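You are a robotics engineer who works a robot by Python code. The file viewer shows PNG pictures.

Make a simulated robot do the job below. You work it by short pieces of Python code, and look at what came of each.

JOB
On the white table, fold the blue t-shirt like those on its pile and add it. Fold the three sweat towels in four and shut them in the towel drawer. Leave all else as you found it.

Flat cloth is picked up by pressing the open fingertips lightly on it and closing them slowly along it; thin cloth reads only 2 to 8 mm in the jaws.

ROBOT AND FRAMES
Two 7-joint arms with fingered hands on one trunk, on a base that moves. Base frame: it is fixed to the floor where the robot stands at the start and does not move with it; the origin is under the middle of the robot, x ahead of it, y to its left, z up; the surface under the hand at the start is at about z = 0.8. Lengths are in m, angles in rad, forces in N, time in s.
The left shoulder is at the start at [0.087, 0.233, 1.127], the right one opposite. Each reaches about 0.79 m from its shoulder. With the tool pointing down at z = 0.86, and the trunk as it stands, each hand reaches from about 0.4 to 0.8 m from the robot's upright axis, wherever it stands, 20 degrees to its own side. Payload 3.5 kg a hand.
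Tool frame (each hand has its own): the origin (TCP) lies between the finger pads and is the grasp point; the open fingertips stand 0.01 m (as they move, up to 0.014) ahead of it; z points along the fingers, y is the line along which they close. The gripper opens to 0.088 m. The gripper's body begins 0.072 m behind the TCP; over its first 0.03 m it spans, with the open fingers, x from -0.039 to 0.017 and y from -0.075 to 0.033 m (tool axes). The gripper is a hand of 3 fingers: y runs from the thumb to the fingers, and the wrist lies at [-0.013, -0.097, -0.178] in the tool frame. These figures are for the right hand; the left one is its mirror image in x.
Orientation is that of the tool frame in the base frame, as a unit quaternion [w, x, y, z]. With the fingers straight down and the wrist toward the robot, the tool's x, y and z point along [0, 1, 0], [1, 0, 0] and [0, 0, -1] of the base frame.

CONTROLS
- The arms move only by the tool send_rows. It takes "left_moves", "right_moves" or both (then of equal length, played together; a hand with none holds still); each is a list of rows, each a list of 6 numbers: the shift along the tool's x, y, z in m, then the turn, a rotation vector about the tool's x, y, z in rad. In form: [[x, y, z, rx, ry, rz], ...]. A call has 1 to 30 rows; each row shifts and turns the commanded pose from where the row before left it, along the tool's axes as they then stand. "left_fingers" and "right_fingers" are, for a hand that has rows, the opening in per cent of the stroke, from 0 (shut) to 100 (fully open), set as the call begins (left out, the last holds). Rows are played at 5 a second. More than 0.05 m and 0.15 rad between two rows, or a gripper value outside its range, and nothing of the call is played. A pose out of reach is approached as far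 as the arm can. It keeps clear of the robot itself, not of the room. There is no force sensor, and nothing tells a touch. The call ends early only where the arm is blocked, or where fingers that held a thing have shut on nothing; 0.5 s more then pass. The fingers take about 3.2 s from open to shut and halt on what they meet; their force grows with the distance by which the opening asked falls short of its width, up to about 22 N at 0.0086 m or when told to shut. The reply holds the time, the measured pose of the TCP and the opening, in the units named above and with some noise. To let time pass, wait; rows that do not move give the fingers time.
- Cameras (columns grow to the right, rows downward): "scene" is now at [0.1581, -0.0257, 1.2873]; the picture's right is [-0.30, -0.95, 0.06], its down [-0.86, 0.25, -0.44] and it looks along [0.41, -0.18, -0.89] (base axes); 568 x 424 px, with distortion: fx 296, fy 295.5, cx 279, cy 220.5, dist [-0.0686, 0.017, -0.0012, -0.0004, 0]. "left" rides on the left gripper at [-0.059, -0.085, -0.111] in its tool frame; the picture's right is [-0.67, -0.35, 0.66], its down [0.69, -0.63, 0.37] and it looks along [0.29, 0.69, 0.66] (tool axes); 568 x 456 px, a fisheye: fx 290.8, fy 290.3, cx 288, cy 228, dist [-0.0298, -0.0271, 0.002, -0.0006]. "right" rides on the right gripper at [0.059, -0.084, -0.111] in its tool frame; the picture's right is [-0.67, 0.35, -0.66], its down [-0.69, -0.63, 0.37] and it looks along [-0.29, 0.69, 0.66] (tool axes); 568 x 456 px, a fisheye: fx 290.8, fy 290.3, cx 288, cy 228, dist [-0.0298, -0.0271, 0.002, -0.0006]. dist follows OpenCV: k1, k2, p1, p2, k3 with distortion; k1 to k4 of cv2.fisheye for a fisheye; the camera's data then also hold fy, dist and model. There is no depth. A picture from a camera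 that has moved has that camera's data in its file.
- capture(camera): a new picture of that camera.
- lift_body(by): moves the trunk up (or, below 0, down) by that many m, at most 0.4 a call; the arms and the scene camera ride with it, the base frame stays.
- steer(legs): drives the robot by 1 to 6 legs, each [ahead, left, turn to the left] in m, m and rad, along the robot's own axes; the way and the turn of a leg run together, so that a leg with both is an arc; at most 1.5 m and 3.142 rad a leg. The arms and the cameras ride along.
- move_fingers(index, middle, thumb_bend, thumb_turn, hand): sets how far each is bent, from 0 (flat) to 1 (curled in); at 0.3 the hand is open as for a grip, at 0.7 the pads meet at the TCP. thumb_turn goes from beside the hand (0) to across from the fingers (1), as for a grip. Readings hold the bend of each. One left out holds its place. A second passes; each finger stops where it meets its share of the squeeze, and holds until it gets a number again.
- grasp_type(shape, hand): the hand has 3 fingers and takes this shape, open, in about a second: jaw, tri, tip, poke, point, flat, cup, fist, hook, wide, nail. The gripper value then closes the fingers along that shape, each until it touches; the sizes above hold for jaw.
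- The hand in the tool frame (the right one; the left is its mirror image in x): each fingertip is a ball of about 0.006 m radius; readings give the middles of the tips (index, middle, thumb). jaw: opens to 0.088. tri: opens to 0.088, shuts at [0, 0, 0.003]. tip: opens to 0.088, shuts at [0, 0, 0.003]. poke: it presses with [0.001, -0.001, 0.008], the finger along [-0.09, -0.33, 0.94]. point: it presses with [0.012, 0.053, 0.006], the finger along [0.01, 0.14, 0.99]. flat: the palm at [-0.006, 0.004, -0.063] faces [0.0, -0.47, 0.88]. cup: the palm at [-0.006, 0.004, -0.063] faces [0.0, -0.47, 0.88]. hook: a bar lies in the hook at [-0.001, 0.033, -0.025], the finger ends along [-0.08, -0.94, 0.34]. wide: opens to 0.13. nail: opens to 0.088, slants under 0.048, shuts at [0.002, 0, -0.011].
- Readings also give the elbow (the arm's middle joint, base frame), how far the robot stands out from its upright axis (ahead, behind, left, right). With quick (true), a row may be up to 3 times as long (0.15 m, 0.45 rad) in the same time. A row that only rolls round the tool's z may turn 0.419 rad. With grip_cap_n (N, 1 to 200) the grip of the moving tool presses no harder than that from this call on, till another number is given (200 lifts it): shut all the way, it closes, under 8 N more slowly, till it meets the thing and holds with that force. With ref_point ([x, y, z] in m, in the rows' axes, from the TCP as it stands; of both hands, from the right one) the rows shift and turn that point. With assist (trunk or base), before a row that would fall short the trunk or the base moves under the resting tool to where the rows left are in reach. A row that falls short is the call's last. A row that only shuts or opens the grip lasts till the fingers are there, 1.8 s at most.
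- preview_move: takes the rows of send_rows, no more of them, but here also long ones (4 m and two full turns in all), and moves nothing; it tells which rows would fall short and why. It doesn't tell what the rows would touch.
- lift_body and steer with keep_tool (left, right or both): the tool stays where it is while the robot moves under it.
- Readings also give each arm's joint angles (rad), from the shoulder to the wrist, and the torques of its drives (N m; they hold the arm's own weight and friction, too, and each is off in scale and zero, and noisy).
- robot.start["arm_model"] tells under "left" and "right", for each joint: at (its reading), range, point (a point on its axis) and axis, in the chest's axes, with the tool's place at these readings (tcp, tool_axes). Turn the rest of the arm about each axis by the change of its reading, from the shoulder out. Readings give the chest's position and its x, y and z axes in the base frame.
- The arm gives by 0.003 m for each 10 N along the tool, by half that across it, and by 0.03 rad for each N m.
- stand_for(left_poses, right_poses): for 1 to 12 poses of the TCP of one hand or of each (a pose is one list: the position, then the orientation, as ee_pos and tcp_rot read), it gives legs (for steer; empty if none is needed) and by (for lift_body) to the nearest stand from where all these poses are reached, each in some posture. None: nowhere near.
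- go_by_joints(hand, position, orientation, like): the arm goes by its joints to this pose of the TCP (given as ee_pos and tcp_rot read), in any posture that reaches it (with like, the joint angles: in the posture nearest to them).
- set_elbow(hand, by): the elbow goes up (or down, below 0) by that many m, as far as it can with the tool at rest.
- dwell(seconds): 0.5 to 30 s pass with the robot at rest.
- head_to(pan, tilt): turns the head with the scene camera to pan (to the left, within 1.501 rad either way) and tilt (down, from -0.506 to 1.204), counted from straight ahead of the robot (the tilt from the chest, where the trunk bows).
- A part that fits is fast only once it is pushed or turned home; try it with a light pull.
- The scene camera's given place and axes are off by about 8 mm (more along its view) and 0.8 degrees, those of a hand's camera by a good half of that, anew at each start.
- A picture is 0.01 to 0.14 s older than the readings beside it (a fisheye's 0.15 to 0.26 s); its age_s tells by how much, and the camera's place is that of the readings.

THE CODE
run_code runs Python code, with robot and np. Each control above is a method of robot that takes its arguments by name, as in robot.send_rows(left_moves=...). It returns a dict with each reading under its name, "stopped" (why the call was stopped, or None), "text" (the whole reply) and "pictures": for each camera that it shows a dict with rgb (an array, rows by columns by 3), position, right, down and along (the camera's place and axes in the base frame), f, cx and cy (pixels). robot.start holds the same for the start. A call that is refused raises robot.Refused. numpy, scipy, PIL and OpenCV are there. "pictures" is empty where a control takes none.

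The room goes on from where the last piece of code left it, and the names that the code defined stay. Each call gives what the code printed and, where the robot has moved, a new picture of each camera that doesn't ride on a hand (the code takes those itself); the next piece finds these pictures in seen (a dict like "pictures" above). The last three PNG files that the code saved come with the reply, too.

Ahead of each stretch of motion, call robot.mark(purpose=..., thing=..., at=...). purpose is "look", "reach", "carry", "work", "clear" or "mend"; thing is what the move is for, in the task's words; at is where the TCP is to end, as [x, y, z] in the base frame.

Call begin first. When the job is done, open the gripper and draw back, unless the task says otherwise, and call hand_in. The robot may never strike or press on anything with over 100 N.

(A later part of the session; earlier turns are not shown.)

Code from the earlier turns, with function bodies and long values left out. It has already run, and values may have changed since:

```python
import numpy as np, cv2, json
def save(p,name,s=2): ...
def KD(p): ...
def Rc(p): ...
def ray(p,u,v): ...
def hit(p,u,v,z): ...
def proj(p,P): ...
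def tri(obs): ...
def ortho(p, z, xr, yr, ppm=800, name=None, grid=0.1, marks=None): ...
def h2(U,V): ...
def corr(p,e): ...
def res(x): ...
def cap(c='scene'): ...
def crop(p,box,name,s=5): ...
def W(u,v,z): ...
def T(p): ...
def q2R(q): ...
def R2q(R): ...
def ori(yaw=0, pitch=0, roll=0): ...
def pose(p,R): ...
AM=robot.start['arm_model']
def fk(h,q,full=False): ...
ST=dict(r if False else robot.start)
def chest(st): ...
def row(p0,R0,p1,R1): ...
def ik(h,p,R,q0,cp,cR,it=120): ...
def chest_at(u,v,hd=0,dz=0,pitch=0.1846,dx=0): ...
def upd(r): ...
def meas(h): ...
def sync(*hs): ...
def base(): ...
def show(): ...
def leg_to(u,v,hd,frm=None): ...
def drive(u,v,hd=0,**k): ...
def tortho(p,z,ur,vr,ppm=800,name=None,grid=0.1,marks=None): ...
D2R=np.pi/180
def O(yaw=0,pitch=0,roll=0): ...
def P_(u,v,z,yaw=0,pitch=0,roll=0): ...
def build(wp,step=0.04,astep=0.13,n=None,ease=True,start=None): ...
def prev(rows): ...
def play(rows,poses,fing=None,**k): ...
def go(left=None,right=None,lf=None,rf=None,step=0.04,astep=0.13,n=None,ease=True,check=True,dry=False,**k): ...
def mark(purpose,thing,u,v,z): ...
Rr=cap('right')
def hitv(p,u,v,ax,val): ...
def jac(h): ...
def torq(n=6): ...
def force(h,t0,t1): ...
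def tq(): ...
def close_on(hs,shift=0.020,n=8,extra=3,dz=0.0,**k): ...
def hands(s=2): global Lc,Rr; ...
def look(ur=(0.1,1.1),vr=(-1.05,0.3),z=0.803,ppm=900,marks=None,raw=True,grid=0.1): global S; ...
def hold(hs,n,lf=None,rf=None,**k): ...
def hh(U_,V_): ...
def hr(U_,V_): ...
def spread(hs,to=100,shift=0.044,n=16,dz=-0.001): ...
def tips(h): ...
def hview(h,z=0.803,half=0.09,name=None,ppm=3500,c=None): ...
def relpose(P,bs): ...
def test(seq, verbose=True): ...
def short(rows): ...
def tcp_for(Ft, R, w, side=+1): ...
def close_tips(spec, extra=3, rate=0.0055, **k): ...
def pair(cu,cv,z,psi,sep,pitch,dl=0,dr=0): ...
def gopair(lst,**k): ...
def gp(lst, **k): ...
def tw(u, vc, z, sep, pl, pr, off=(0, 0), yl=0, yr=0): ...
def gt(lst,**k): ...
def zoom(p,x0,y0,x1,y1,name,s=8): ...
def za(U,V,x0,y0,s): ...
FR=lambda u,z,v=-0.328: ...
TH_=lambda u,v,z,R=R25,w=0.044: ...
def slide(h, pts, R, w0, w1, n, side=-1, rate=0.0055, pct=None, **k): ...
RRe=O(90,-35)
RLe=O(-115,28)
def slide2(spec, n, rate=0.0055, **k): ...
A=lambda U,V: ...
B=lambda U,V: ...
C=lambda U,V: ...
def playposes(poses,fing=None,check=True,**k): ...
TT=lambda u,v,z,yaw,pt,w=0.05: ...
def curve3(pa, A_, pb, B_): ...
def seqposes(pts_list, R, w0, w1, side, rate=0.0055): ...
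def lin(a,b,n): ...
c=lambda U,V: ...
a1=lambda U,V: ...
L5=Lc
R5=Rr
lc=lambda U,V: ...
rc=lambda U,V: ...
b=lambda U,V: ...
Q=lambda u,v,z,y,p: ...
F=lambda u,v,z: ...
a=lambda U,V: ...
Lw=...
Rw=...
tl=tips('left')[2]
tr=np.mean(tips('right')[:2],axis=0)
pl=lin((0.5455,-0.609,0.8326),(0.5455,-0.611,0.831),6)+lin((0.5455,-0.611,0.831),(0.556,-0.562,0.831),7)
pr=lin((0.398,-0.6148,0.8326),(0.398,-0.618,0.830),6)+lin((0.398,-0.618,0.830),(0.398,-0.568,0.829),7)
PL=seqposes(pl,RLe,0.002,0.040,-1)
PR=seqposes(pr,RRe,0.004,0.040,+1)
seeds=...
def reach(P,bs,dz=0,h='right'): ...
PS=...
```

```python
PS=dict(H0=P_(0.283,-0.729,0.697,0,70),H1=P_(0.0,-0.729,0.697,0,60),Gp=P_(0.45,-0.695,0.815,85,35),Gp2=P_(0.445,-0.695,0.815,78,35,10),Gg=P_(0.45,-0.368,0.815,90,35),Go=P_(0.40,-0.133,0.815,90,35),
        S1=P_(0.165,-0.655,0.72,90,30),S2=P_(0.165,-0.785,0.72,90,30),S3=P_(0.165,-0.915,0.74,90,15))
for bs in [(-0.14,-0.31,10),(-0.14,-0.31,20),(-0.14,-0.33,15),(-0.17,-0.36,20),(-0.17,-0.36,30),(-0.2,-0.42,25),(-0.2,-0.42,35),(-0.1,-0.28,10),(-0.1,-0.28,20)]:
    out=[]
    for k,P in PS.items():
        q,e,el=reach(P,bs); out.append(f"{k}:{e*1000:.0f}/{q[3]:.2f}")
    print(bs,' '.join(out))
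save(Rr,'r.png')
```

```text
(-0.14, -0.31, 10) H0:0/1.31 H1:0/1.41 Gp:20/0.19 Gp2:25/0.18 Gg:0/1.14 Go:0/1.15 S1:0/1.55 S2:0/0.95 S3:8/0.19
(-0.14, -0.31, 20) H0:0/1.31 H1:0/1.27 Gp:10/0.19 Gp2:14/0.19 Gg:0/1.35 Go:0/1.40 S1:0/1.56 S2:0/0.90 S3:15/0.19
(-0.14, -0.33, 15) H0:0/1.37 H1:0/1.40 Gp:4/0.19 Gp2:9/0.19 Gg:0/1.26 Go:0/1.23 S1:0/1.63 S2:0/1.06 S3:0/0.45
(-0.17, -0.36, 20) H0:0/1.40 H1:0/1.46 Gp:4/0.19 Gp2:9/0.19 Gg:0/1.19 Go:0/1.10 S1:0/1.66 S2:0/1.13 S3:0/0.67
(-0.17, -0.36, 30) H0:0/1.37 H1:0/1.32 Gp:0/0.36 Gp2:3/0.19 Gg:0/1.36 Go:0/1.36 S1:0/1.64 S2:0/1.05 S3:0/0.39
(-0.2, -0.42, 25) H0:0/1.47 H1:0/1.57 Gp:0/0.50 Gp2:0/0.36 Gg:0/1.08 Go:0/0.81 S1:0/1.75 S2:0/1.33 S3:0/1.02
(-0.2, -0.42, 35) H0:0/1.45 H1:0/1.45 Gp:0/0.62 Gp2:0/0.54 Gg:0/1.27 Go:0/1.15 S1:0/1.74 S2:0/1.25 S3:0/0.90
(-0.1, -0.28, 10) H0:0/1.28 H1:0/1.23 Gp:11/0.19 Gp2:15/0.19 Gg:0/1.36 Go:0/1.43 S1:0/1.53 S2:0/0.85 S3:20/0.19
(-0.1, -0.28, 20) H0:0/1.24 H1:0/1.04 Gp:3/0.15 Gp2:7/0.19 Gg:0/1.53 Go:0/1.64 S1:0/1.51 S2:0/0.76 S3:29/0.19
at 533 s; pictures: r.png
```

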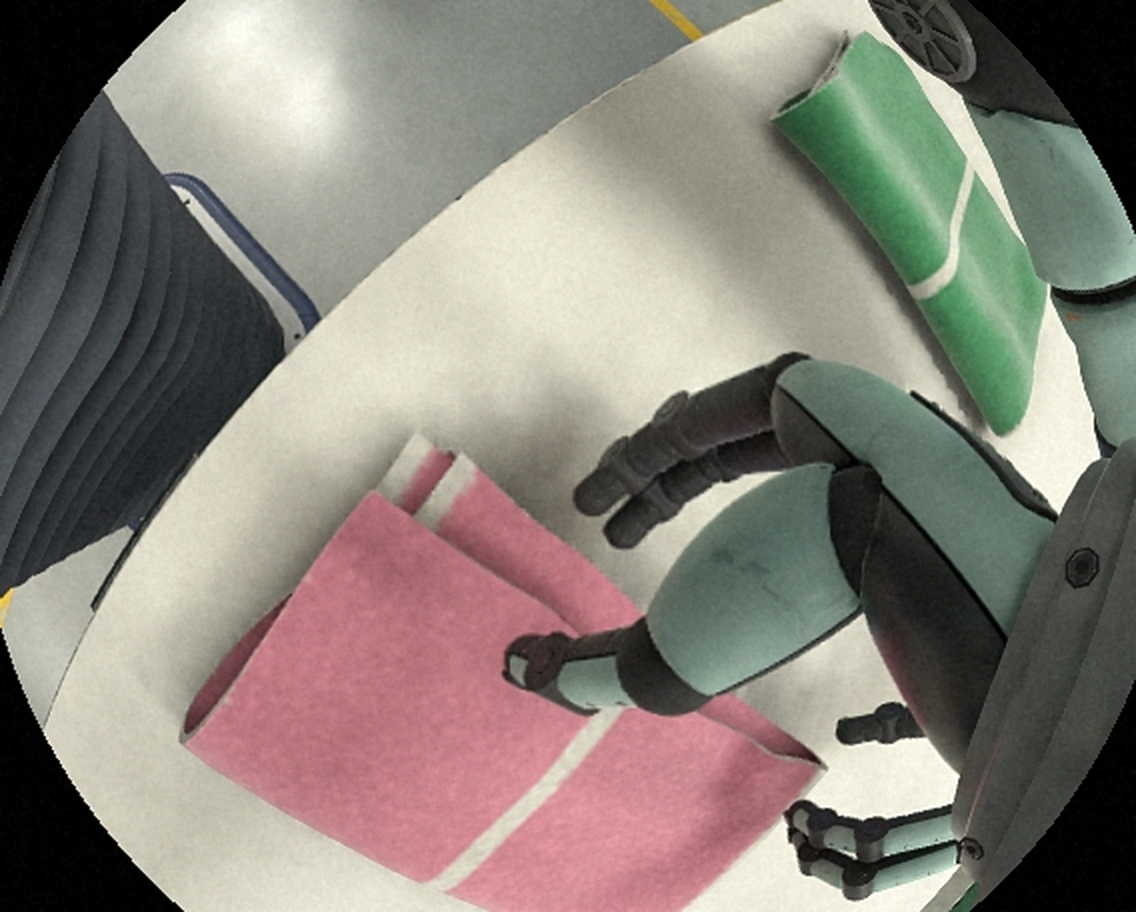

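```python
b0=T(base()[0]); print(b0, T(Rr['position']))
for U,V in [(105,92),(135,135),(165,178),(215,245),(275,320),(0,590),(60,562),(125,528)]:
    o=T(Rr['position']); d=T(ray(Rr,*h2(U,V)))
    dh=d[:2]/np.linalg.norm(d[:2]); rel=b0[:2]-o[:2]
    out=[]
    for ah in (0.17,0.12):
        p=o+d*((b0[0]+ah-o[0])/d[0]); out.append(np.round([p[1]-b0[1],p[2]],3))
    print((U,V),'tangent dist',round(float(dh[0]*rel[1]-dh[1]*rel[0]),3),'dir',np.round(dh,2),out)
print(np.round(hitv(Rr,*h2(170,180),2,0.12)-b0,3),np.round(hitv(Rr,*h2(205,180),2,0.12)-b0,3))
c=ST.get('head') ; print([k for k in ST.keys()])
```

```text
[ 0.0272 -0.749   0.    ] [ 0.3379 -0.595   0.9832]
(105, 92) tangent dist 0.159 dir [-1.    0.02] [array([0.156, 0.848]), array([0.157, 0.8  ])]
(135, 135) tangent dist 0.16 dir [-1.    0.02] [array([0.157, 0.812]), array([0.158, 0.752])]
(165, 178) tangent dist 0.159 dir [-1.    0.01] [array([0.156, 0.769]), array([0.157, 0.693])]
(215, 245) tangent dist 0.155 dir [-1.  0.] [array([0.154, 0.67 ]), array([0.154, 0.559])]
(275, 320) tangent dist 0.144 dir [-1.   -0.03] [array([0.149, 0.431]), array([0.148, 0.235])]
(0, 590) tangent dist -0.211 dir [-0.44 -0.9 ] [array([-0.132,  0.665]), array([-0.234,  0.551])]
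(60, 562) tangent dist -0.214 dir [-0.43 -0.9 ] [array([-0.141,  0.543]), array([-0.246,  0.387])]
(125, 528) tangent dist -0.214 dir [-0.43 -0.9 ] [array([-0.14 ,  0.377]), array([-0.245,  0.162])]
[-0.245  0.167  0.12 ] [-0.188  0.21   0.12 ]
['stopped', 'text', 'time', 'left_ee_pos', 'left_tcp_rot', 'left_gripper_width', 'left_shape', 'left_bend', 'left_fingertips', 'left_joint angles', 'left_joint torques', 'left_elbow', 'right_ee_pos', 'right_tcp_rot', 'right_gripper_width', 'right_shape', 'right_bend', 'right_fingertips', 'right_joint angles', 'right_joint torques', 'right_elbow', 'trunk travel left (down, up)', 'robot x, y, heading', 'stands out', 'chest position', 'chest axes', 'head pan, tilt', 'pictures', 'arm_model', 'taken', "left joints allow a turn about the tool's z of", "right joints allow a turn about the tool's z of"]
at 533 s; pictures: none, as the robot has not moved
```

```python
crop(L5,(455,190,568,345),'a.png',6); crop(R5,(10,215,150,365),'b.png',6)
bu,bv=0.027,-0.749
Lw=[(W(0.549,-0.570,0.856),RLe),(W(0.545,-0.565,0.915),O(-100,22)),(W(0.51,-0.56,0.975),O(-50,10)),(W(bu+0.43,bv+0.24,1.0),O(0,0))]
Rw=[(W(0.398,-0.587,0.865),RRe),(W(0.405,-0.66,0.93),O(90,-18)),(W(0.44,-0.87,0.96),O(80,26)),(W(bu+0.38,bv-0.36,0.94),O(10,35))]
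go(left=Lw,right=Rw,dry=True)
print(ST['head pan, tilt'],ST['trunk travel left (down, up)'])
```

```text
22 every row is in reach
[0.0, 0.798] [-0.194, 0.26]
at 533 s; pictures: scene, a.png, b.png
```

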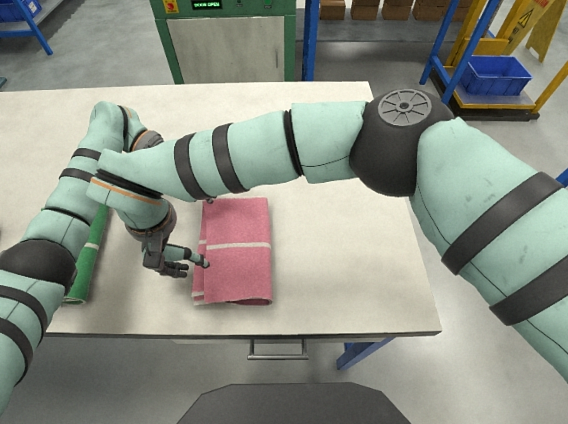

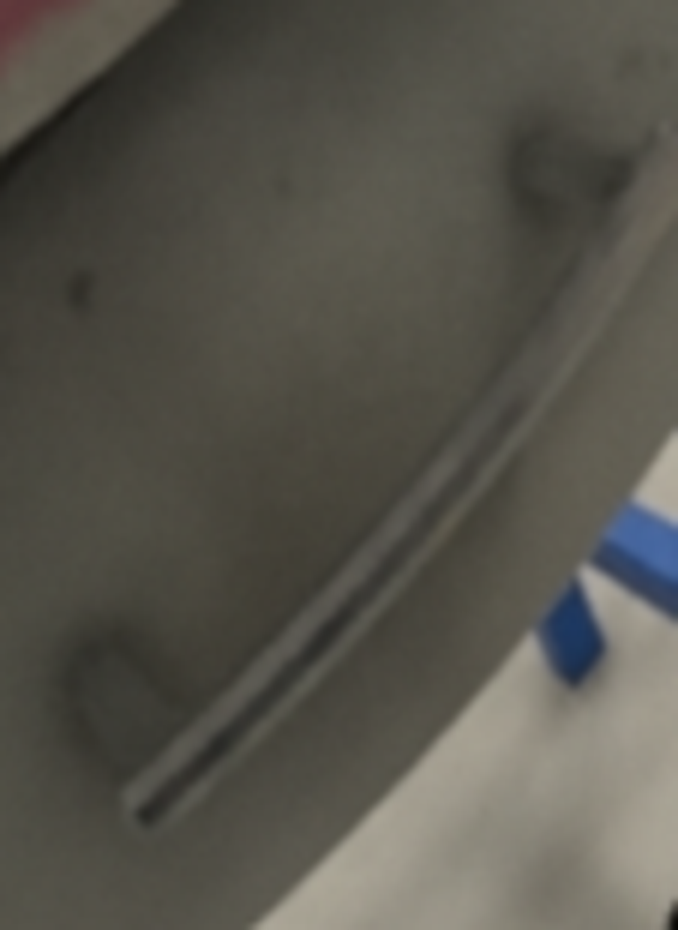

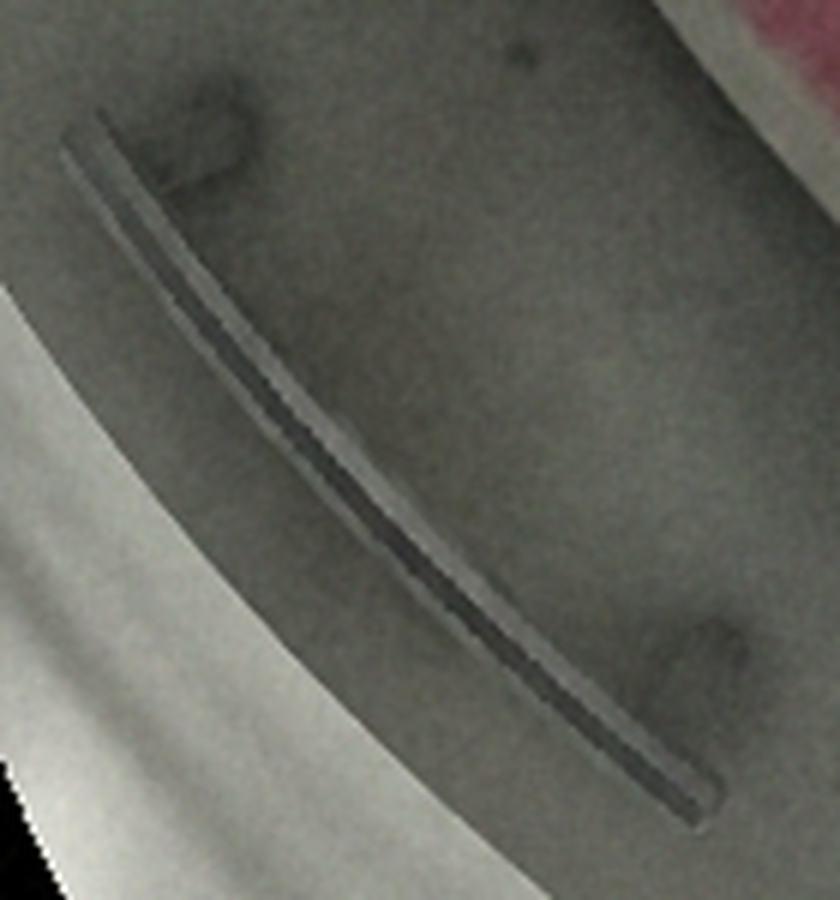

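```python
a=lambda U,V:(L5,*za(U,V,455,190,6)); b=lambda U,V:(R5,*za(U,V,10,215,6))
for nm,obs in dict(left_end=[a(138,815),b(80,125)],right_end=[a(676,140),b(712,808)],postL=[a(105,675),b(222,120)],postR=[a(550,170),b(712,652)],dot=[a(80,290),b(520,55)]).items():
    X,e=tri(obs); print(nm,np.round(T(X),4),np.round(e,4))
mark('clear','pink towel',bu+0.38,bv-0.36,0.94)
r=go(left=Lw,right=Rw,rf=35)
show()
mark('reach','towel drawer',0.28,-0.729,0.70)
r=drive(-0.195,-0.415,25*D2R); print(r['stopped'])
r=upd(robot.head_to(pan=-0.75,tilt=0.85)); sync()
show(); look(ur=(-0.1,0.7),vr=(-1.05,0.05),ppm=900,z=0.812,raw=True,grid=0.05)
```

```text
left_end [ 0.2758 -0.6701  0.6973] [0.0001 0.0001]
right_end [ 0.2769 -0.7849  0.6972] [0.0006 0.0006]
postL [ 0.3054 -0.6776  0.6993] [0.0003 0.0003]
postR [ 0.3059 -0.7763  0.6973] [0.0004 0.0004]
dot [ 0.3143 -0.7069  0.7387] [0.0007 0.0007]
t 538.9 base [ 0.027 -0.749] 0.007 chest [ 0.054 -0.749  1.116] pitch 0.181
  left [ 0.4573 -0.5086  1.0005] cmd [ 0.457 -0.509  1.   ] w 0.0403 z [-0. -0. -1.] y [ 1.  0. -0.] elb [ 0.25 -0.25  1.08] q [ 0.89  1.29 -0.32  2.42  1.82 -2.07  1.83]
  right [ 0.405  -1.1082  0.9392] cmd [ 0.407 -1.109  0.94 ] w 0.0304 z [ 0.57  0.1  -0.82] y [0.81 0.14 0.58] elb [-0.01 -1.28  1.14] q [-1.02  1.41  0.65  2.5  -0.28 -0.46  1.9 ]
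None
t 543.4 base [-0.189 -0.414] 0.428 chest [-0.168 -0.404  1.116] pitch 0.181
  left [ 0.1006 -0.0185  1.0004] cmd [ 0.1006 -0.0185  1.0004] w 0.0403 z [ 0. -0. -1.] y [ 0.91  0.41 -0.  ] elb [-0.19  0.13  1.08] q [ 0.89  1.29 -0.32  2.42  1.82 -2.07  1.83]
  right [ 0.3011 -0.5865  0.9396] cmd [ 0.3011 -0.5865  0.9396] w 0.0304 z [ 0.47  0.32 -0.82] y [0.68 0.46 0.58] elb [-0.01 -0.91  1.14] q [-1.02  1.42  0.65  2.49 -0.27 -0.46  1.9 ]
at 543 s; pictures: scene, s.png, o.png
```

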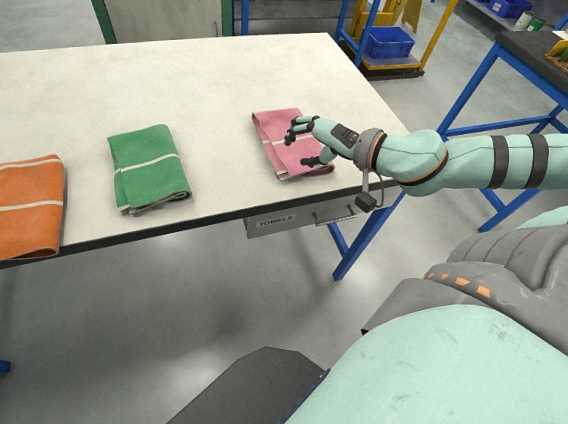

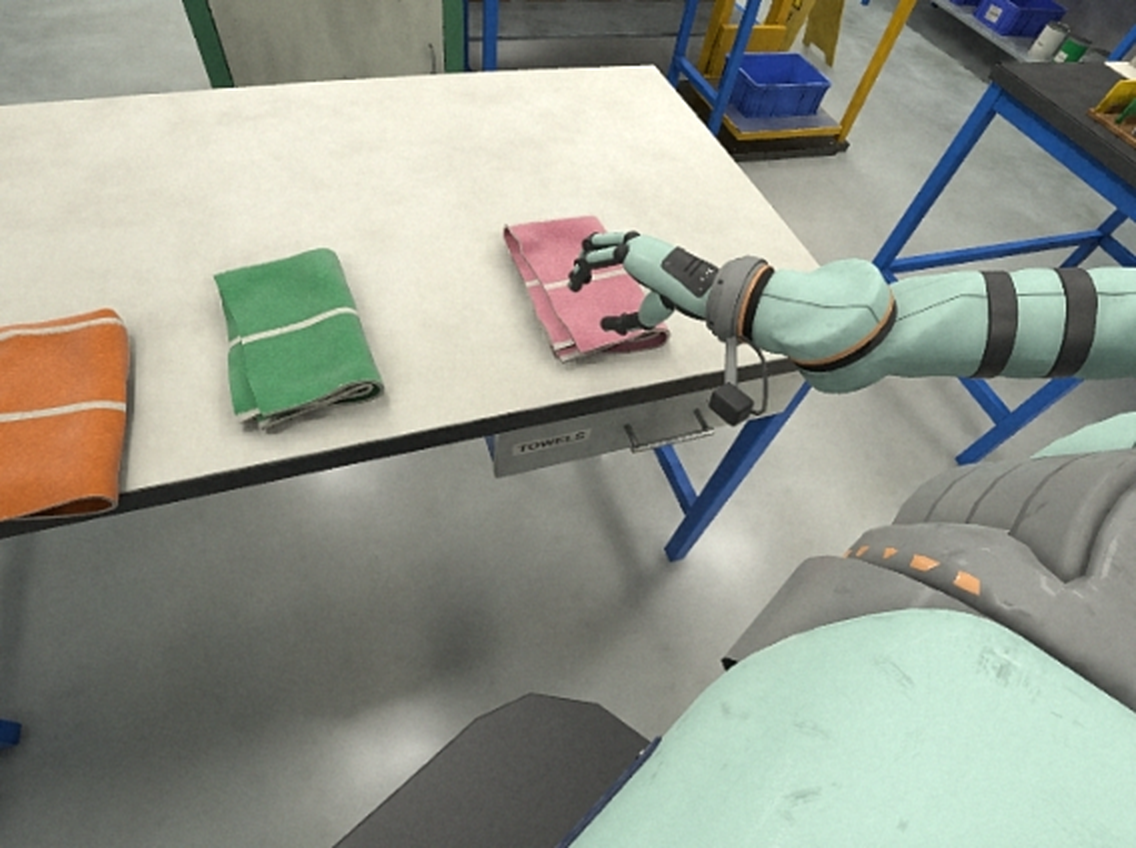

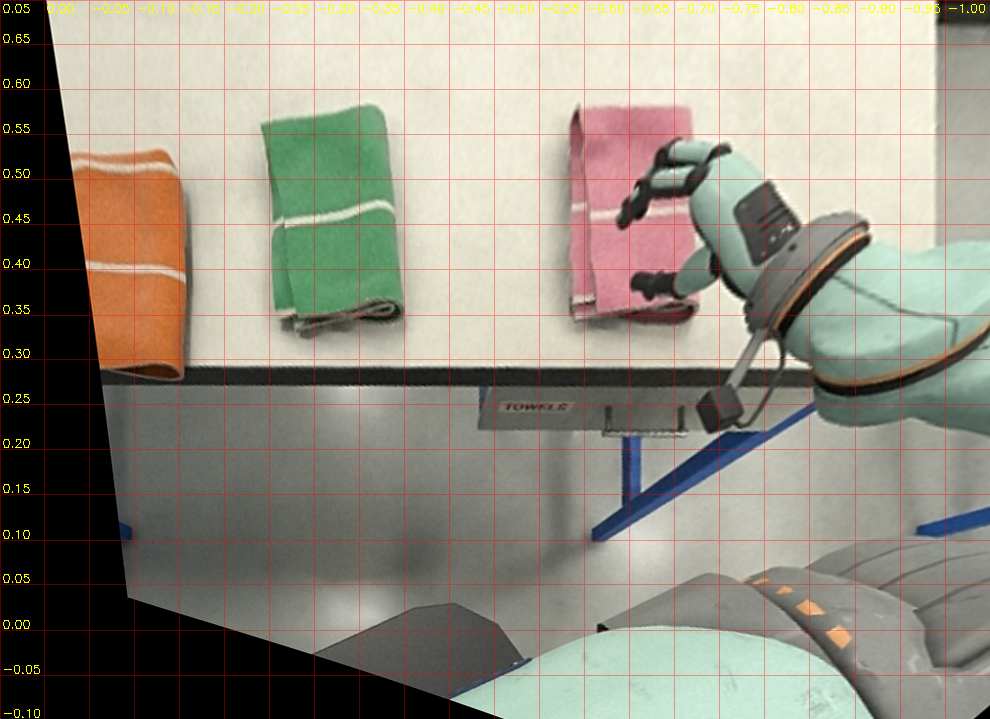

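```python
BAR=np.array([0.2763,-0.7275,0.6973])
for pt in (65,55,75):
    RB=O(0,pt); zt=T(RB[:,2])
    G=BAR+0.005*zt
    Rw=[P_(0.235,-0.67,0.85,18,45),(W(*(G-0.055*zt)),RB),(W(*G),RB)]
    print(pt); go(right=Rw,dry=True); go(right=Rw+[(W(*(G-[0.13,0,0])),RB),(W(*(G-[0.28,0,0])),RB)],dry=True)
```

```text
65
11 right hand would fall short: row 2, 9 (row 2: joint 1, 4 at its end (1 is at the shoulder); short by 0.011 m and 0.017 rad; another posture of the arm reaches the last pose; with assist the robot looks for a place from which the rows are in reach)
18 right hand would fall short: row 2, 9, 11, 12, 13, 14, 15, 16, 17 (row 2: joint 1, 4 at its end (1 is at the shoulder); short by 0.011 m and 0.035 rad; another posture of the arm reaches the last pose; with assist the robot looks for a place from which the rows are in reach)
55
11 right hand would fall short: row 2 (row 2: joint 1, 4 at its end (1 is at the shoulder); short by 0.011 m and 0.017 rad; another posture of the arm reaches the last pose; with assist the robot looks for a place from which the rows are in reach)
18 right hand would fall short: row 2, 14, 15, 16, 17, 18 (row 2: joint 1, 4 at its end (1 is at the shoulder); short by 0.011 m and 0.035 rad; another posture of the arm reaches the last pose; with assist the robot looks for a place from which the rows are in reach)
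75
12 right hand would fall short: row 8, 9, 10 (row 8: joint 7 at its end (1 is at the shoulder); short by 0.011 m and 0.035 rad; another posture of the arm reaches the last pose; with assist the robot looks for a place from which the rows are in reach)
19 right hand would fall short: row 8, 9, 10, 13, 14, 15, 16, 17, 18 (row 8: joint 7 at its end (1 is at the shoulder); short by 0.019 m and 0.07 rad; another posture of the arm reaches the last pose; with assist the robot looks for a place from which the rows are in reach)
at 543 s; pictures: scene
```

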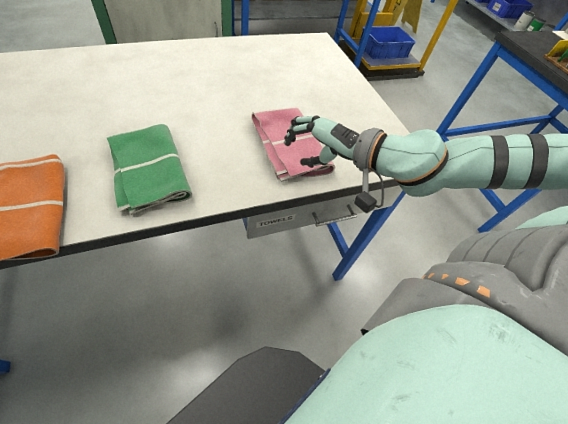

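```python
cp,cR=chest(ST); lo,hi=np.array(AM['right']['range']).T
rng=np.random.default_rng(0)
def follow(q,Ps):
    out=[]
    for P in Ps:
        q,e,el=ik('right',P[0],P[1],q,cp,cR); out.append((q,e,T(el)))
    return out
for pt,yw in [(65,0),(50,0),(40,0),(50,-15)]:
    RB=O(yw,pt); zt=T(RB[:,2]); G=BAR+0.005*zt
    Ps=[(W(*(G-0.055*zt)),RB)]+[(W(*(G-[d,0,0])),RB) for d in np.linspace(0,0.28,8)]
    res=[]
    for i in range(40):
        s_=np.r_[rng.uniform(-0.8,1.2),rng.uniform(0,1.2),rng.uniform(-1.5,0.5),1.4,rng.uniform(-2,2),rng.uniform(-2,2),rng.uniform(-2,2.5)]
        o=follow(s_,Ps)
        if max(x[1] for x in o)<1e-3:
            m=min(np.minimum(x[0]-lo,hi-x[0]).min() for x in o); res.append((m,o))
    res.sort(key=lambda x:-x[0]); print('pitch',pt,yw,len(res))
    for m,o in res[:4]: print('  ',round(m,2),np.round(o[0][0],2),np.round(o[0][2],2),'->',np.round(o[-1][0],2),np.round(o[-1][2],2))
```

```text
pitch 65 0 27
   0.45 [-0.31  1.04 -0.85  1.69  0.91  1.96 -1.21] [-0.01 -0.87  0.96] -> [-0.7   0.66 -0.84  1.45  0.22  2.31 -1.29] [-0.17 -0.83  0.95]
   0.35 [-0.47  0.88 -0.55  1.69  0.87  1.66 -1.04] [-0.07 -0.86  0.95] -> [-0.8   0.55 -0.63  1.44  0.2   2.1  -1.07] [-0.2  -0.82  0.96]
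   0.32 [-0.53  0.79 -0.43  1.68  0.83  1.52 -0.96] [-0.1  -0.85  0.94] -> [-0.84  0.49 -0.54  1.44  0.18  2.02 -0.98] [-0.22 -0.81  0.96]
   0.31 [-0.54  0.76 -0.4   1.68  0.81  1.49 -0.93] [-0.1  -0.85  0.94] -> [-0.85  0.48 -0.51  1.44  0.17  1.99 -0.95] [-0.22 -0.8   0.96]
pitch 50 0 30
   0.5 [-0.21  1.32 -1.05  1.96  1.26  1.9  -1.24] [ 0.04 -0.88  1.02] -> [-0.65  0.89 -1.08  1.7   0.55  2.22 -1.37] [-0.12 -0.87  0.98]
   0.49 [-0.04  1.36 -1.27  1.97  1.25  2.05 -1.28] [ 0.07 -0.88  1.02] -> [-0.56  0.93 -1.21  1.71  0.51  2.37 -1.49] [-0.1  -0.87  0.97]
   0.45 [ 0.    1.37 -1.33  1.97  1.24  2.09 -1.29] [ 0.08 -0.87  1.02] -> [-0.54  0.93 -1.24  1.71  0.5   2.41 -1.52] [-0.09 -0.87  0.97]
   0.28 [-0.55  1.09 -0.54  1.95  1.27  1.46 -1.12] [-0.05 -0.89  1.  ] -> [-0.87  0.73 -0.73  1.69  0.54  1.83 -1.07] [-0.19 -0.85  1.  ]
pitch 40 0 29
   0.41 [-0.02  1.49 -1.26  2.11  1.5   1.84 -1.18] [ 0.08 -0.88  1.06] -> [-0.54  1.04 -1.28  1.86  0.73  2.22 -1.43] [-0.08 -0.88  0.99]
   0.05 [-0.75  0.67 -0.01  2.07  1.58  0.66 -1.16] [-0.16 -0.85  0.97] -> [-1.1   0.52 -0.37  1.84  0.58  1.24 -0.72] [-0.26 -0.81  1.04]
   0.04 [-0.67  0.14  0.34  2.08 -0.46 -0.02  0.91] [-0.22 -0.73  0.9 ] -> [-1.11 -0.3   0.35  1.84 -0.67  0.94  0.42] [-0.32 -0.61  0.99]
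   0.03 [-0.75  0.56  0.06  2.07  1.58  0.53 -1.16] [-0.18 -0.83  0.95] -> [-1.12  0.48 -0.33  1.83  0.55  1.19 -0.68] [-0.27 -0.81  1.04]
pitch 50 -15 25
   0.21 [-0.57  0.75 -0.34  2.01  1.35  1.38 -1.39] [-0.11 -0.85  0.94] -> [-0.94  0.51 -0.58  1.75  0.62  1.75 -1.09] [-0.24 -0.81  0.99]
   0.16 [-0.61  0.61 -0.23  2.01  1.34  1.2  -1.35] [-0.14 -0.83  0.93] -> [-0.99  0.43 -0.49  1.75  0.59  1.62 -0.99] [-0.26 -0.79  1.  ]
   0.13 [-0.64  0.47 -0.13  2.01  1.32  1.03 -1.31] [-0.17 -0.8   0.92] -> [-1.02  0.35 -0.41  1.75  0.55  1.52 -0.9 ] [-0.27 -0.77  1.  ]
   0.1 [-0.65  0.32 -0.02  2.01  1.27  0.84 -1.25] [-0.19 -0.77  0.9 ] -> [-1.05  0.27 -0.33  1.75  0.49  1.43 -0.81] [-0.29 -0.75  1.  ]
at 543 s; pictures: none, as the robot has not moved
```

```python
q0=np.array(ST['right_joint angles'])
RB=O(0,62); zt=T(RB[:,2]); G=BAR+0.005*zt
qH,_,_=ik('right',W(*(G-0.055*zt)),RB,np.array([-0.31,1.04,-0.85,1.69,0.91,1.96,-1.21]),cp,cR)
for tg in [(W(*(G-0.075*zt)),RB),P_(0.21,-0.73,0.80,0,55),P_(0.22,-0.76,0.90,10,50)]:
    q1,e,el=ik('right',tg[0],tg[1],qH,cp,cR); print(np.round(q1,2),round(e,4),np.round(T(el),2))
    for s in np.linspace(0,1,9):
        q=q0+(q1-q0)*s; p,R,ps,ax=fk('right',q,True); Rw_=cR@R; pw=cp+cR@p
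        print('  ',round(s,2),np.round(T(pw),3),np.round(T(Rw_[:,2]),2),'cam',np.round(T(pw+Rw_@[0.059,-0.084,-0.111]),2),'wrist',np.round(T(cp+cR@ps[5]),2))
```

```text
[-0.38  1.1  -0.85  1.8   0.94  1.96 -1.24] 0.0 [-0.02 -0.88  0.98]
   0.0 [ 0.298 -0.587  0.942] [ 0.48  0.33 -0.82] cam [ 0.16 -0.61  0.98] wrist [ 0.16 -0.7   1.03]
   0.12 [ 0.262 -0.587  0.881] [ 0.28  0.36 -0.89] cam [ 0.13 -0.64  0.95] wrist [ 0.16 -0.72  0.99]
   0.25 [ 0.225 -0.577  0.848] [ 0.14  0.48 -0.86] cam [ 0.11 -0.65  0.92] wrist [ 0.15 -0.73  0.95]
   0.38 [ 0.201 -0.565  0.837] [ 0.12  0.64 -0.76] cam [ 0.09 -0.66  0.89] wrist [ 0.14 -0.74  0.91]
   0.5 [ 0.196 -0.563  0.838] [ 0.21  0.77 -0.6 ] cam [ 0.08 -0.66  0.86] wrist [ 0.12 -0.75  0.87]
   0.62 [ 0.206 -0.578  0.835] [ 0.41  0.8  -0.45] cam [ 0.08 -0.66  0.83] wrist [ 0.1  -0.75  0.83]
   0.75 [ 0.222 -0.613  0.817] [ 0.65  0.67 -0.36] cam [ 0.08 -0.65  0.79] wrist [ 0.07 -0.75  0.79]
   0.88 [ 0.229 -0.665  0.78 ] [ 0.84  0.38 -0.38] cam [ 0.08 -0.65  0.75] wrist [ 0.04 -0.74  0.76]
   1.0 [ 0.215 -0.727  0.73 ] [ 0.88 -0.   -0.47] cam [ 0.08 -0.67  0.71] wrist [ 0.01 -0.74  0.73]
[-0.53  1.38 -0.78  2.17  1.09  1.97 -1.34] 0.0001 [ 0.01 -0.9   1.06]
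   0.0 [ 0.298 -0.587  0.942] [ 0.48  0.33 -0.82] cam [ 0.16 -0.61  0.98] wrist [ 0.16 -0.7   1.03]
   0.12 [ 0.244 -0.569  0.885] [ 0.23  0.38 -0.89] cam [ 0.12 -0.63  0.95] wrist [ 0.15 -0.71  1.  ]
   0.25 [ 0.193 -0.547  0.863] [ 0.06  0.51 -0.86] cam [ 0.09 -0.63  0.93] wrist [ 0.14 -0.71  0.97]
   0.38 [ 0.16  -0.53   0.868] [-0.    0.67 -0.74] cam [ 0.07 -0.64  0.92] wrist [ 0.13 -0.72  0.94]
   0.5 [ 0.153 -0.526  0.884] [ 0.07  0.82 -0.57] cam [ 0.06 -0.64  0.9 ] wrist [ 0.11 -0.72  0.91]
   0.62 [ 0.171 -0.542  0.894] [ 0.28  0.86 -0.42] cam [ 0.05 -0.63  0.89] wrist [ 0.09 -0.73  0.88]
   0.75 [ 0.2   -0.582  0.884] [ 0.57  0.74 -0.36] cam [ 0.06 -0.63  0.87] wrist [ 0.06 -0.73  0.86]
   0.88 [ 0.219 -0.647  0.849] [ 0.79  0.44 -0.43] cam [ 0.07 -0.64  0.84] wrist [ 0.04 -0.74  0.84]
   1.0 [ 0.21 -0.73  0.8 ] [ 0.82  0.   -0.57] cam [ 0.07 -0.67  0.79] wrist [ 0.01 -0.74  0.82]
[-0.78  2.06 -0.79  2.37  0.99  2.36 -1.17] 0.0 [ 0.12 -0.84  1.21]
   0.0 [ 0.298 -0.587  0.942] [ 0.48  0.33 -0.82] cam [ 0.16 -0.61  0.98] wrist [ 0.16 -0.7   1.03]
   0.12 [ 0.218 -0.55   0.88 ] [ 0.13  0.4  -0.91] cam [ 0.11 -0.62  0.96] wrist [ 0.15 -0.7   1.  ]
   0.25 [ 0.14  -0.526  0.865] [-0.15  0.5  -0.85] cam [ 0.07 -0.63  0.95] wrist [ 0.13 -0.7   0.97]
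   0.38 [ 0.088 -0.514  0.883] [-0.31  0.64 -0.71] cam [ 0.04 -0.64  0.95] wrist [ 0.12 -0.7   0.95]
   0.5 [ 0.077 -0.514  0.911] [-0.31  0.79 -0.53] cam [ 0.02 -0.65  0.95] wrist [ 0.1  -0.71  0.94]
   0.62 [ 0.104 -0.53   0.93 ] [-0.11  0.9  -0.41] cam [ 0.02 -0.66  0.95] wrist [ 0.08 -0.73  0.92]
   0.75 [ 0.152 -0.572  0.927] [ 0.23  0.88 -0.42] cam [ 0.03 -0.66  0.94] wrist [ 0.06 -0.75  0.92]
   0.88 [ 0.198 -0.649  0.909] [ 0.57  0.62 -0.54] cam [ 0.05 -0.68  0.92] wrist [ 0.04 -0.78  0.93]
   1.0 [ 0.22 -0.76  0.9 ] [ 0.75  0.13 -0.64] cam [ 0.07 -0.73  0.91] wrist [ 0.03 -0.81  0.94]
at 543 s; pictures: none, as the robot has not moved
```

```python
tg=(W(*(G-0.075*zt)),RB); q1,e,el=ik('right',tg[0],tg[1],qH,cp,cR)
mark('reach','towel drawer',*G)
r=upd(robot.go_by_joints(hand='right',position=tg[0].tolist(),orientation=list(map(float,R2q(tg[1]))),like=q1.tolist())); sync(); print(r['stopped']); show()
Rr=cap('right'); save(Rr,'r.png')
for v in (-0.6701,-0.7275,-0.7849): print(np.round(np.array(proj(Rr,W(0.2763,v,0.6973))).ravel()[:2]*2))
go(right=[(W(*G),RB),(W(*(G-[0.14,0,0])),RB),(W(*(G-[0.28,0,0])),RB)],dry=True)
```

```text
None
t 546.3 base [-0.189 -0.414] 0.428 chest [-0.168 -0.404  1.116] pitch 0.181
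  left [ 0.1005 -0.0184  1.0005] cmd [ 0.1005 -0.0184  1.0005] w 0.0403 z [ 0. -0. -1.] y [ 0.91  0.41 -0.  ] elb [-0.19  0.13  1.08] q [ 0.89  1.29 -0.32  2.42  1.82 -2.07  1.83]
  right [ 0.2142 -0.7274  0.7298] cmd [ 0.2142 -0.7274  0.7298] w 0.0304 z [ 0.88  0.   -0.47] y [0.47 0.   0.88] elb [-0.03 -0.88  0.98] q [-0.41  1.08 -0.81  1.81  0.93  1.92 -1.23]
[321. 497.]
[444. 607.]
[556. 695.]
11 every row is in reach
at 546 s; pictures: scene, r.png
```

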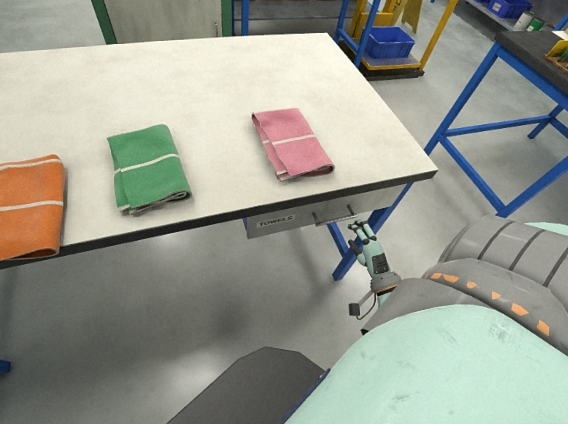

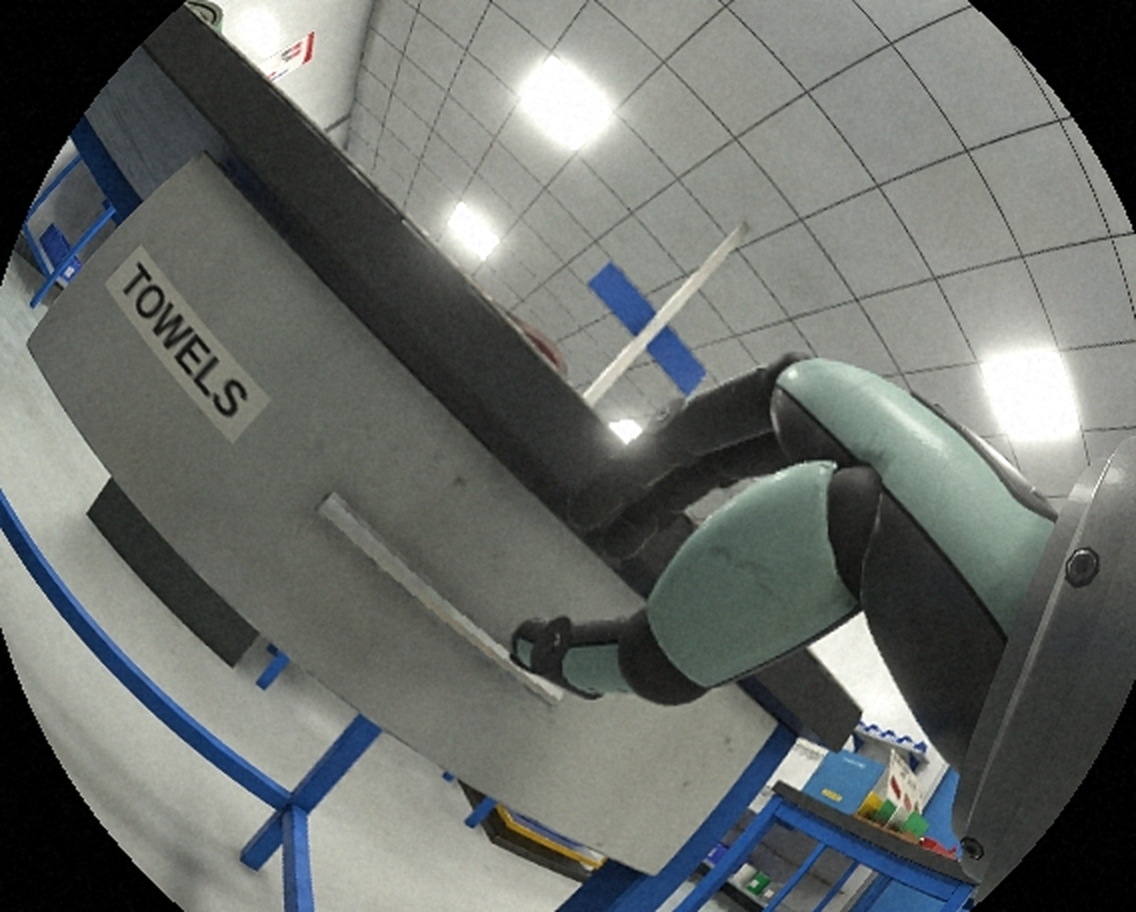

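```python
r=go(right=[(W(*G),RB)],n=6)
t0=tq()
r=hold(['right'],5,rf=0,grip_cap_n=20)
print(ST['right_gripper_width'],ST['right_fingertips'],force('right',t0,tq()))
Rr=cap('right'); save(Rr,'r.png')
if ST['right_gripper_width']>0.003:
    mark('work','towel drawer',*(G-[0.26,0,0]))
    r=go(right=[(W(*(G-[0.16,0,0])),RB)],n=12)
    print(r['stopped'],ST['right_gripper_width'],ST['right_fingertips'],force('right',t0,tq()))
show(); look(ur=(-0.1,0.5),vr=(-1.05,-0.4),ppm=1400,z=0.66,raw=True,grid=0.05)
```

```text
0.0 [[0.0043, 0.0046, 0.0028], [-0.008, 0.0045, 0.0015], [0.0004, -0.0041, 0.0023]] [ 4.3058  0.7257 -6.4398]
t 550.5 base [-0.189 -0.414] 0.428 chest [-0.166 -0.405  1.116] pitch 0.182
  left [ 0.1014 -0.0191  1.0005] cmd [ 0.1005 -0.0184  1.0005] w 0.0403 z [-0. -0. -1.] y [ 0.91  0.41 -0.  ] elb [-0.19  0.13  1.08] q [ 0.89  1.29 -0.32  2.43  1.82 -2.07  1.83]
  right [ 0.2832 -0.7278  0.6937] cmd [ 0.2807 -0.7275  0.695 ] w 0.0 z [ 0.88 -0.   -0.47] y [ 0.47 -0.    0.88] elb [ 0.01 -0.86  0.95] q [-0.2   1.03 -0.85  1.59  1.08  1.8  -1.09]
at 551 s; pictures: scene, r.png, s.png, o.png
```

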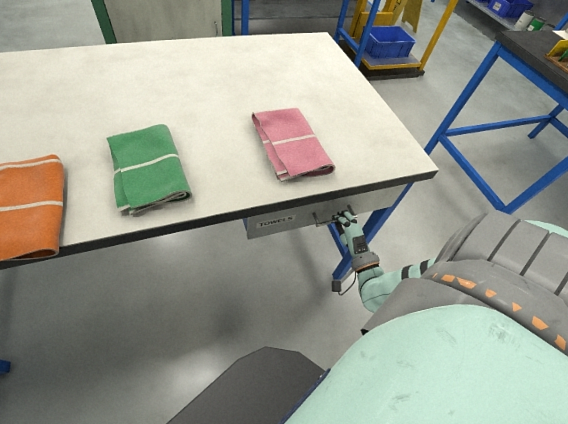

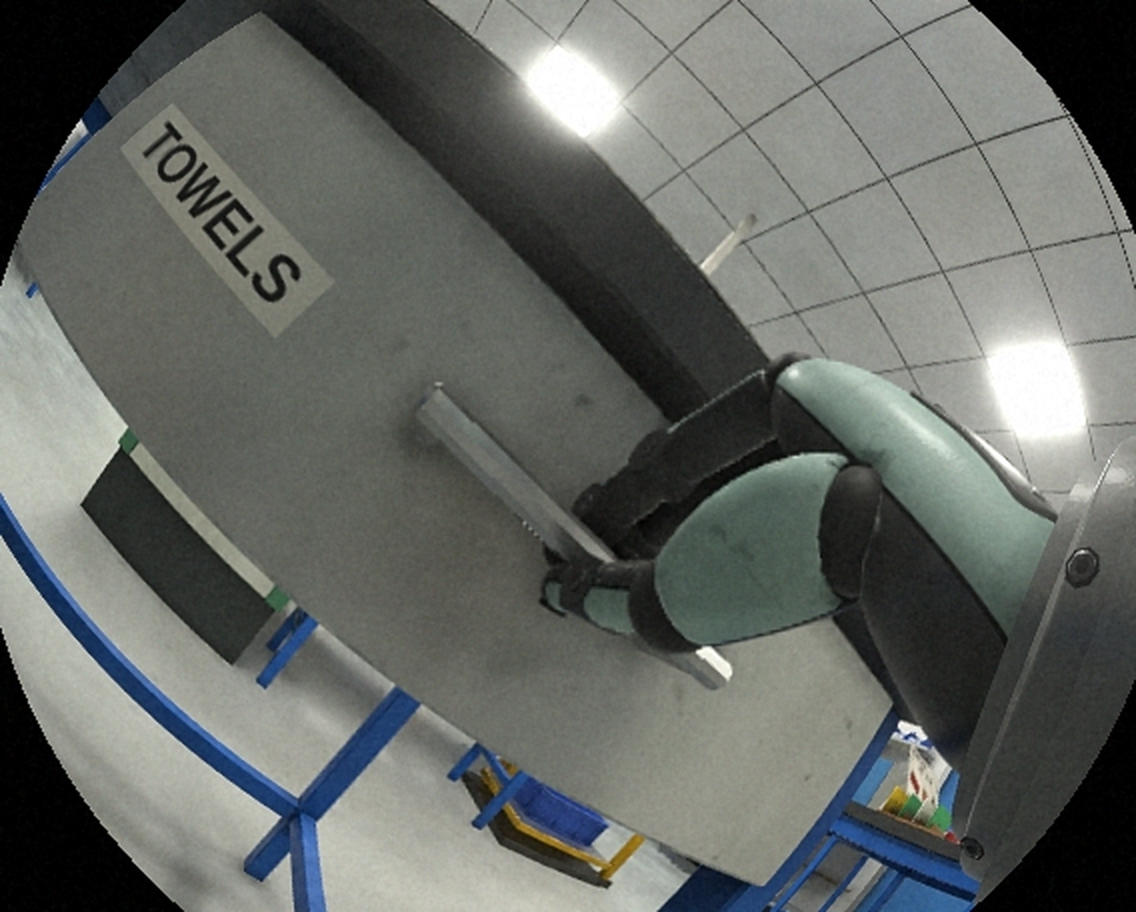

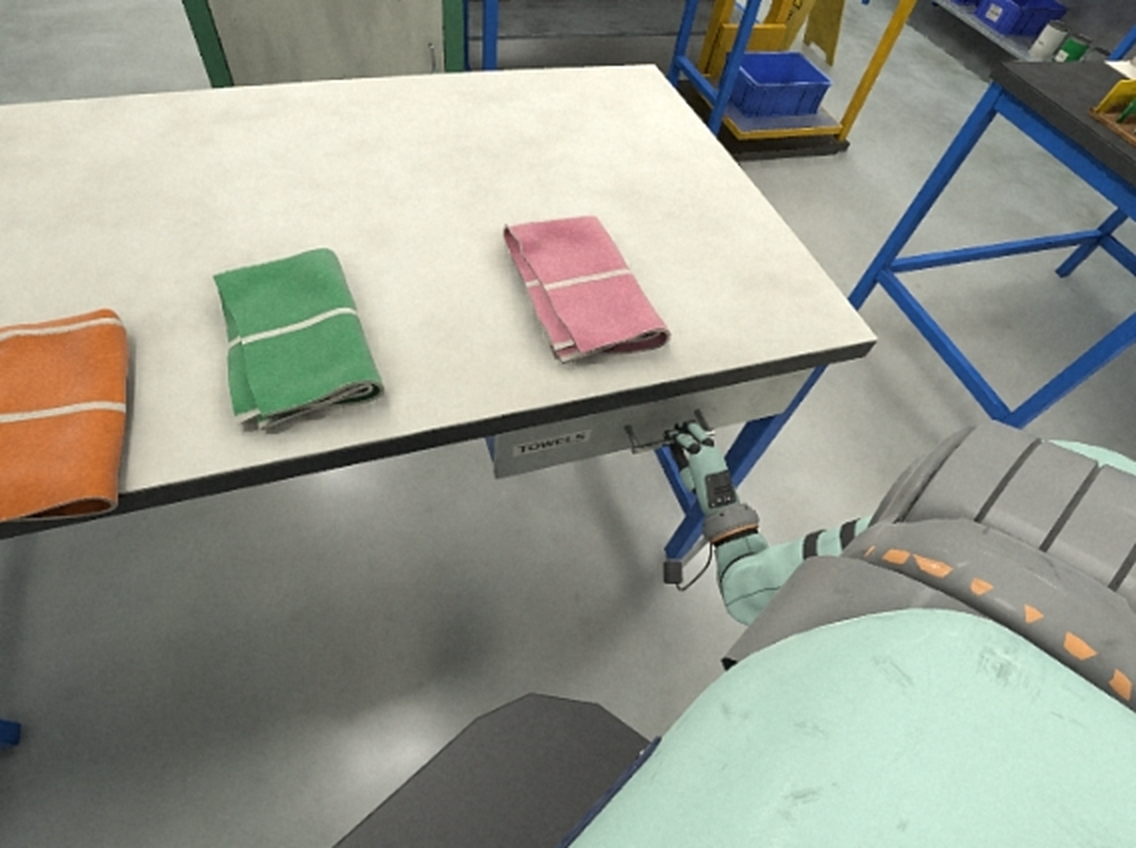

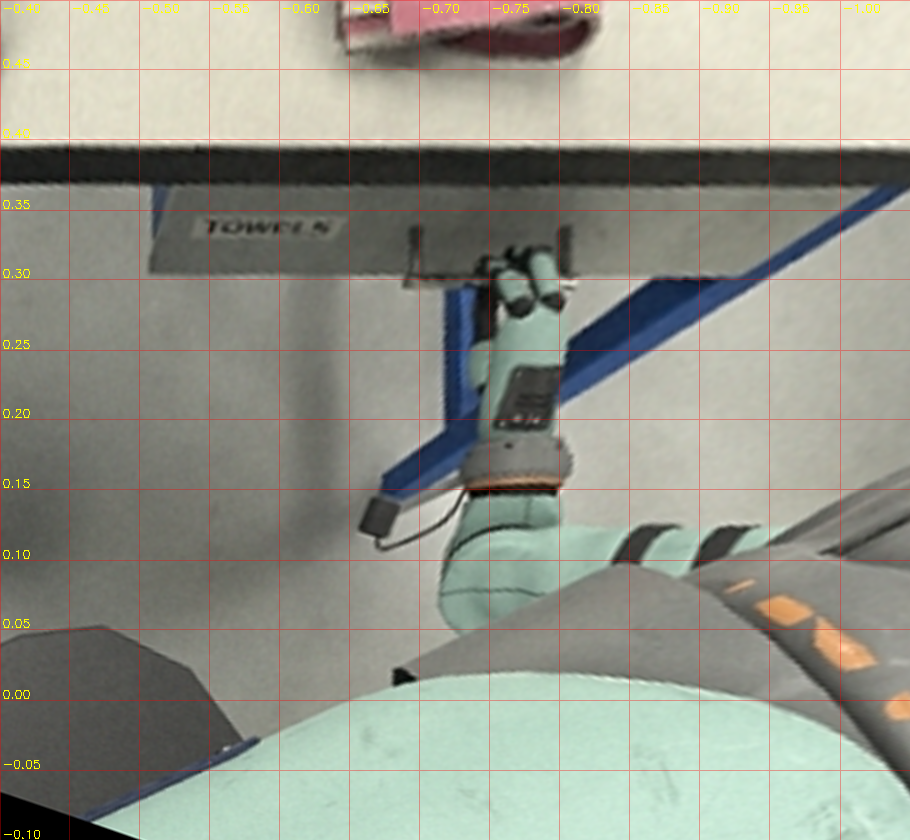

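```python
mark('work','towel drawer',*(G-[0.26,0,0]))
r=go(right=[(W(*(G-[0.15,0,0])),RB)],n=12)
print(r['stopped'],ST['right_gripper_width'],ST['right_fingertips'])
show(); look(ur=(-0.1,0.5),vr=(-1.05,-0.4),ppm=1400,z=0.66,raw=True,grid=0.05); Rr=cap('right'); save(Rr,'r.png')
```

```text
None 0.0 [[0.0043, 0.0046, 0.0028], [-0.008, 0.0045, 0.0015], [0.0004, -0.0041, 0.0023]]
t 553.3 base [-0.189 -0.414] 0.428 chest [-0.167 -0.405  1.116] pitch 0.181
  left [ 0.1011 -0.0188  1.0003] cmd [ 0.1005 -0.0184  1.0005] w 0.0403 z [-0. -0. -1.] y [ 0.91  0.41 -0.  ] elb [-0.19  0.13  1.08] q [ 0.89  1.29 -0.32  2.42  1.82 -2.07  1.83]
  right [ 0.134  -0.7275  0.6932] cmd [ 0.1307 -0.7275  0.695 ] w 0.0 z [ 0.88 -0.   -0.47] y [ 0.47 -0.    0.88] elb [-0.08 -0.86  0.95] q [-0.51  0.88 -0.83  1.65  0.68  2.02 -1.21]
at 553 s; pictures: scene, s.png, o.png, r.png
```

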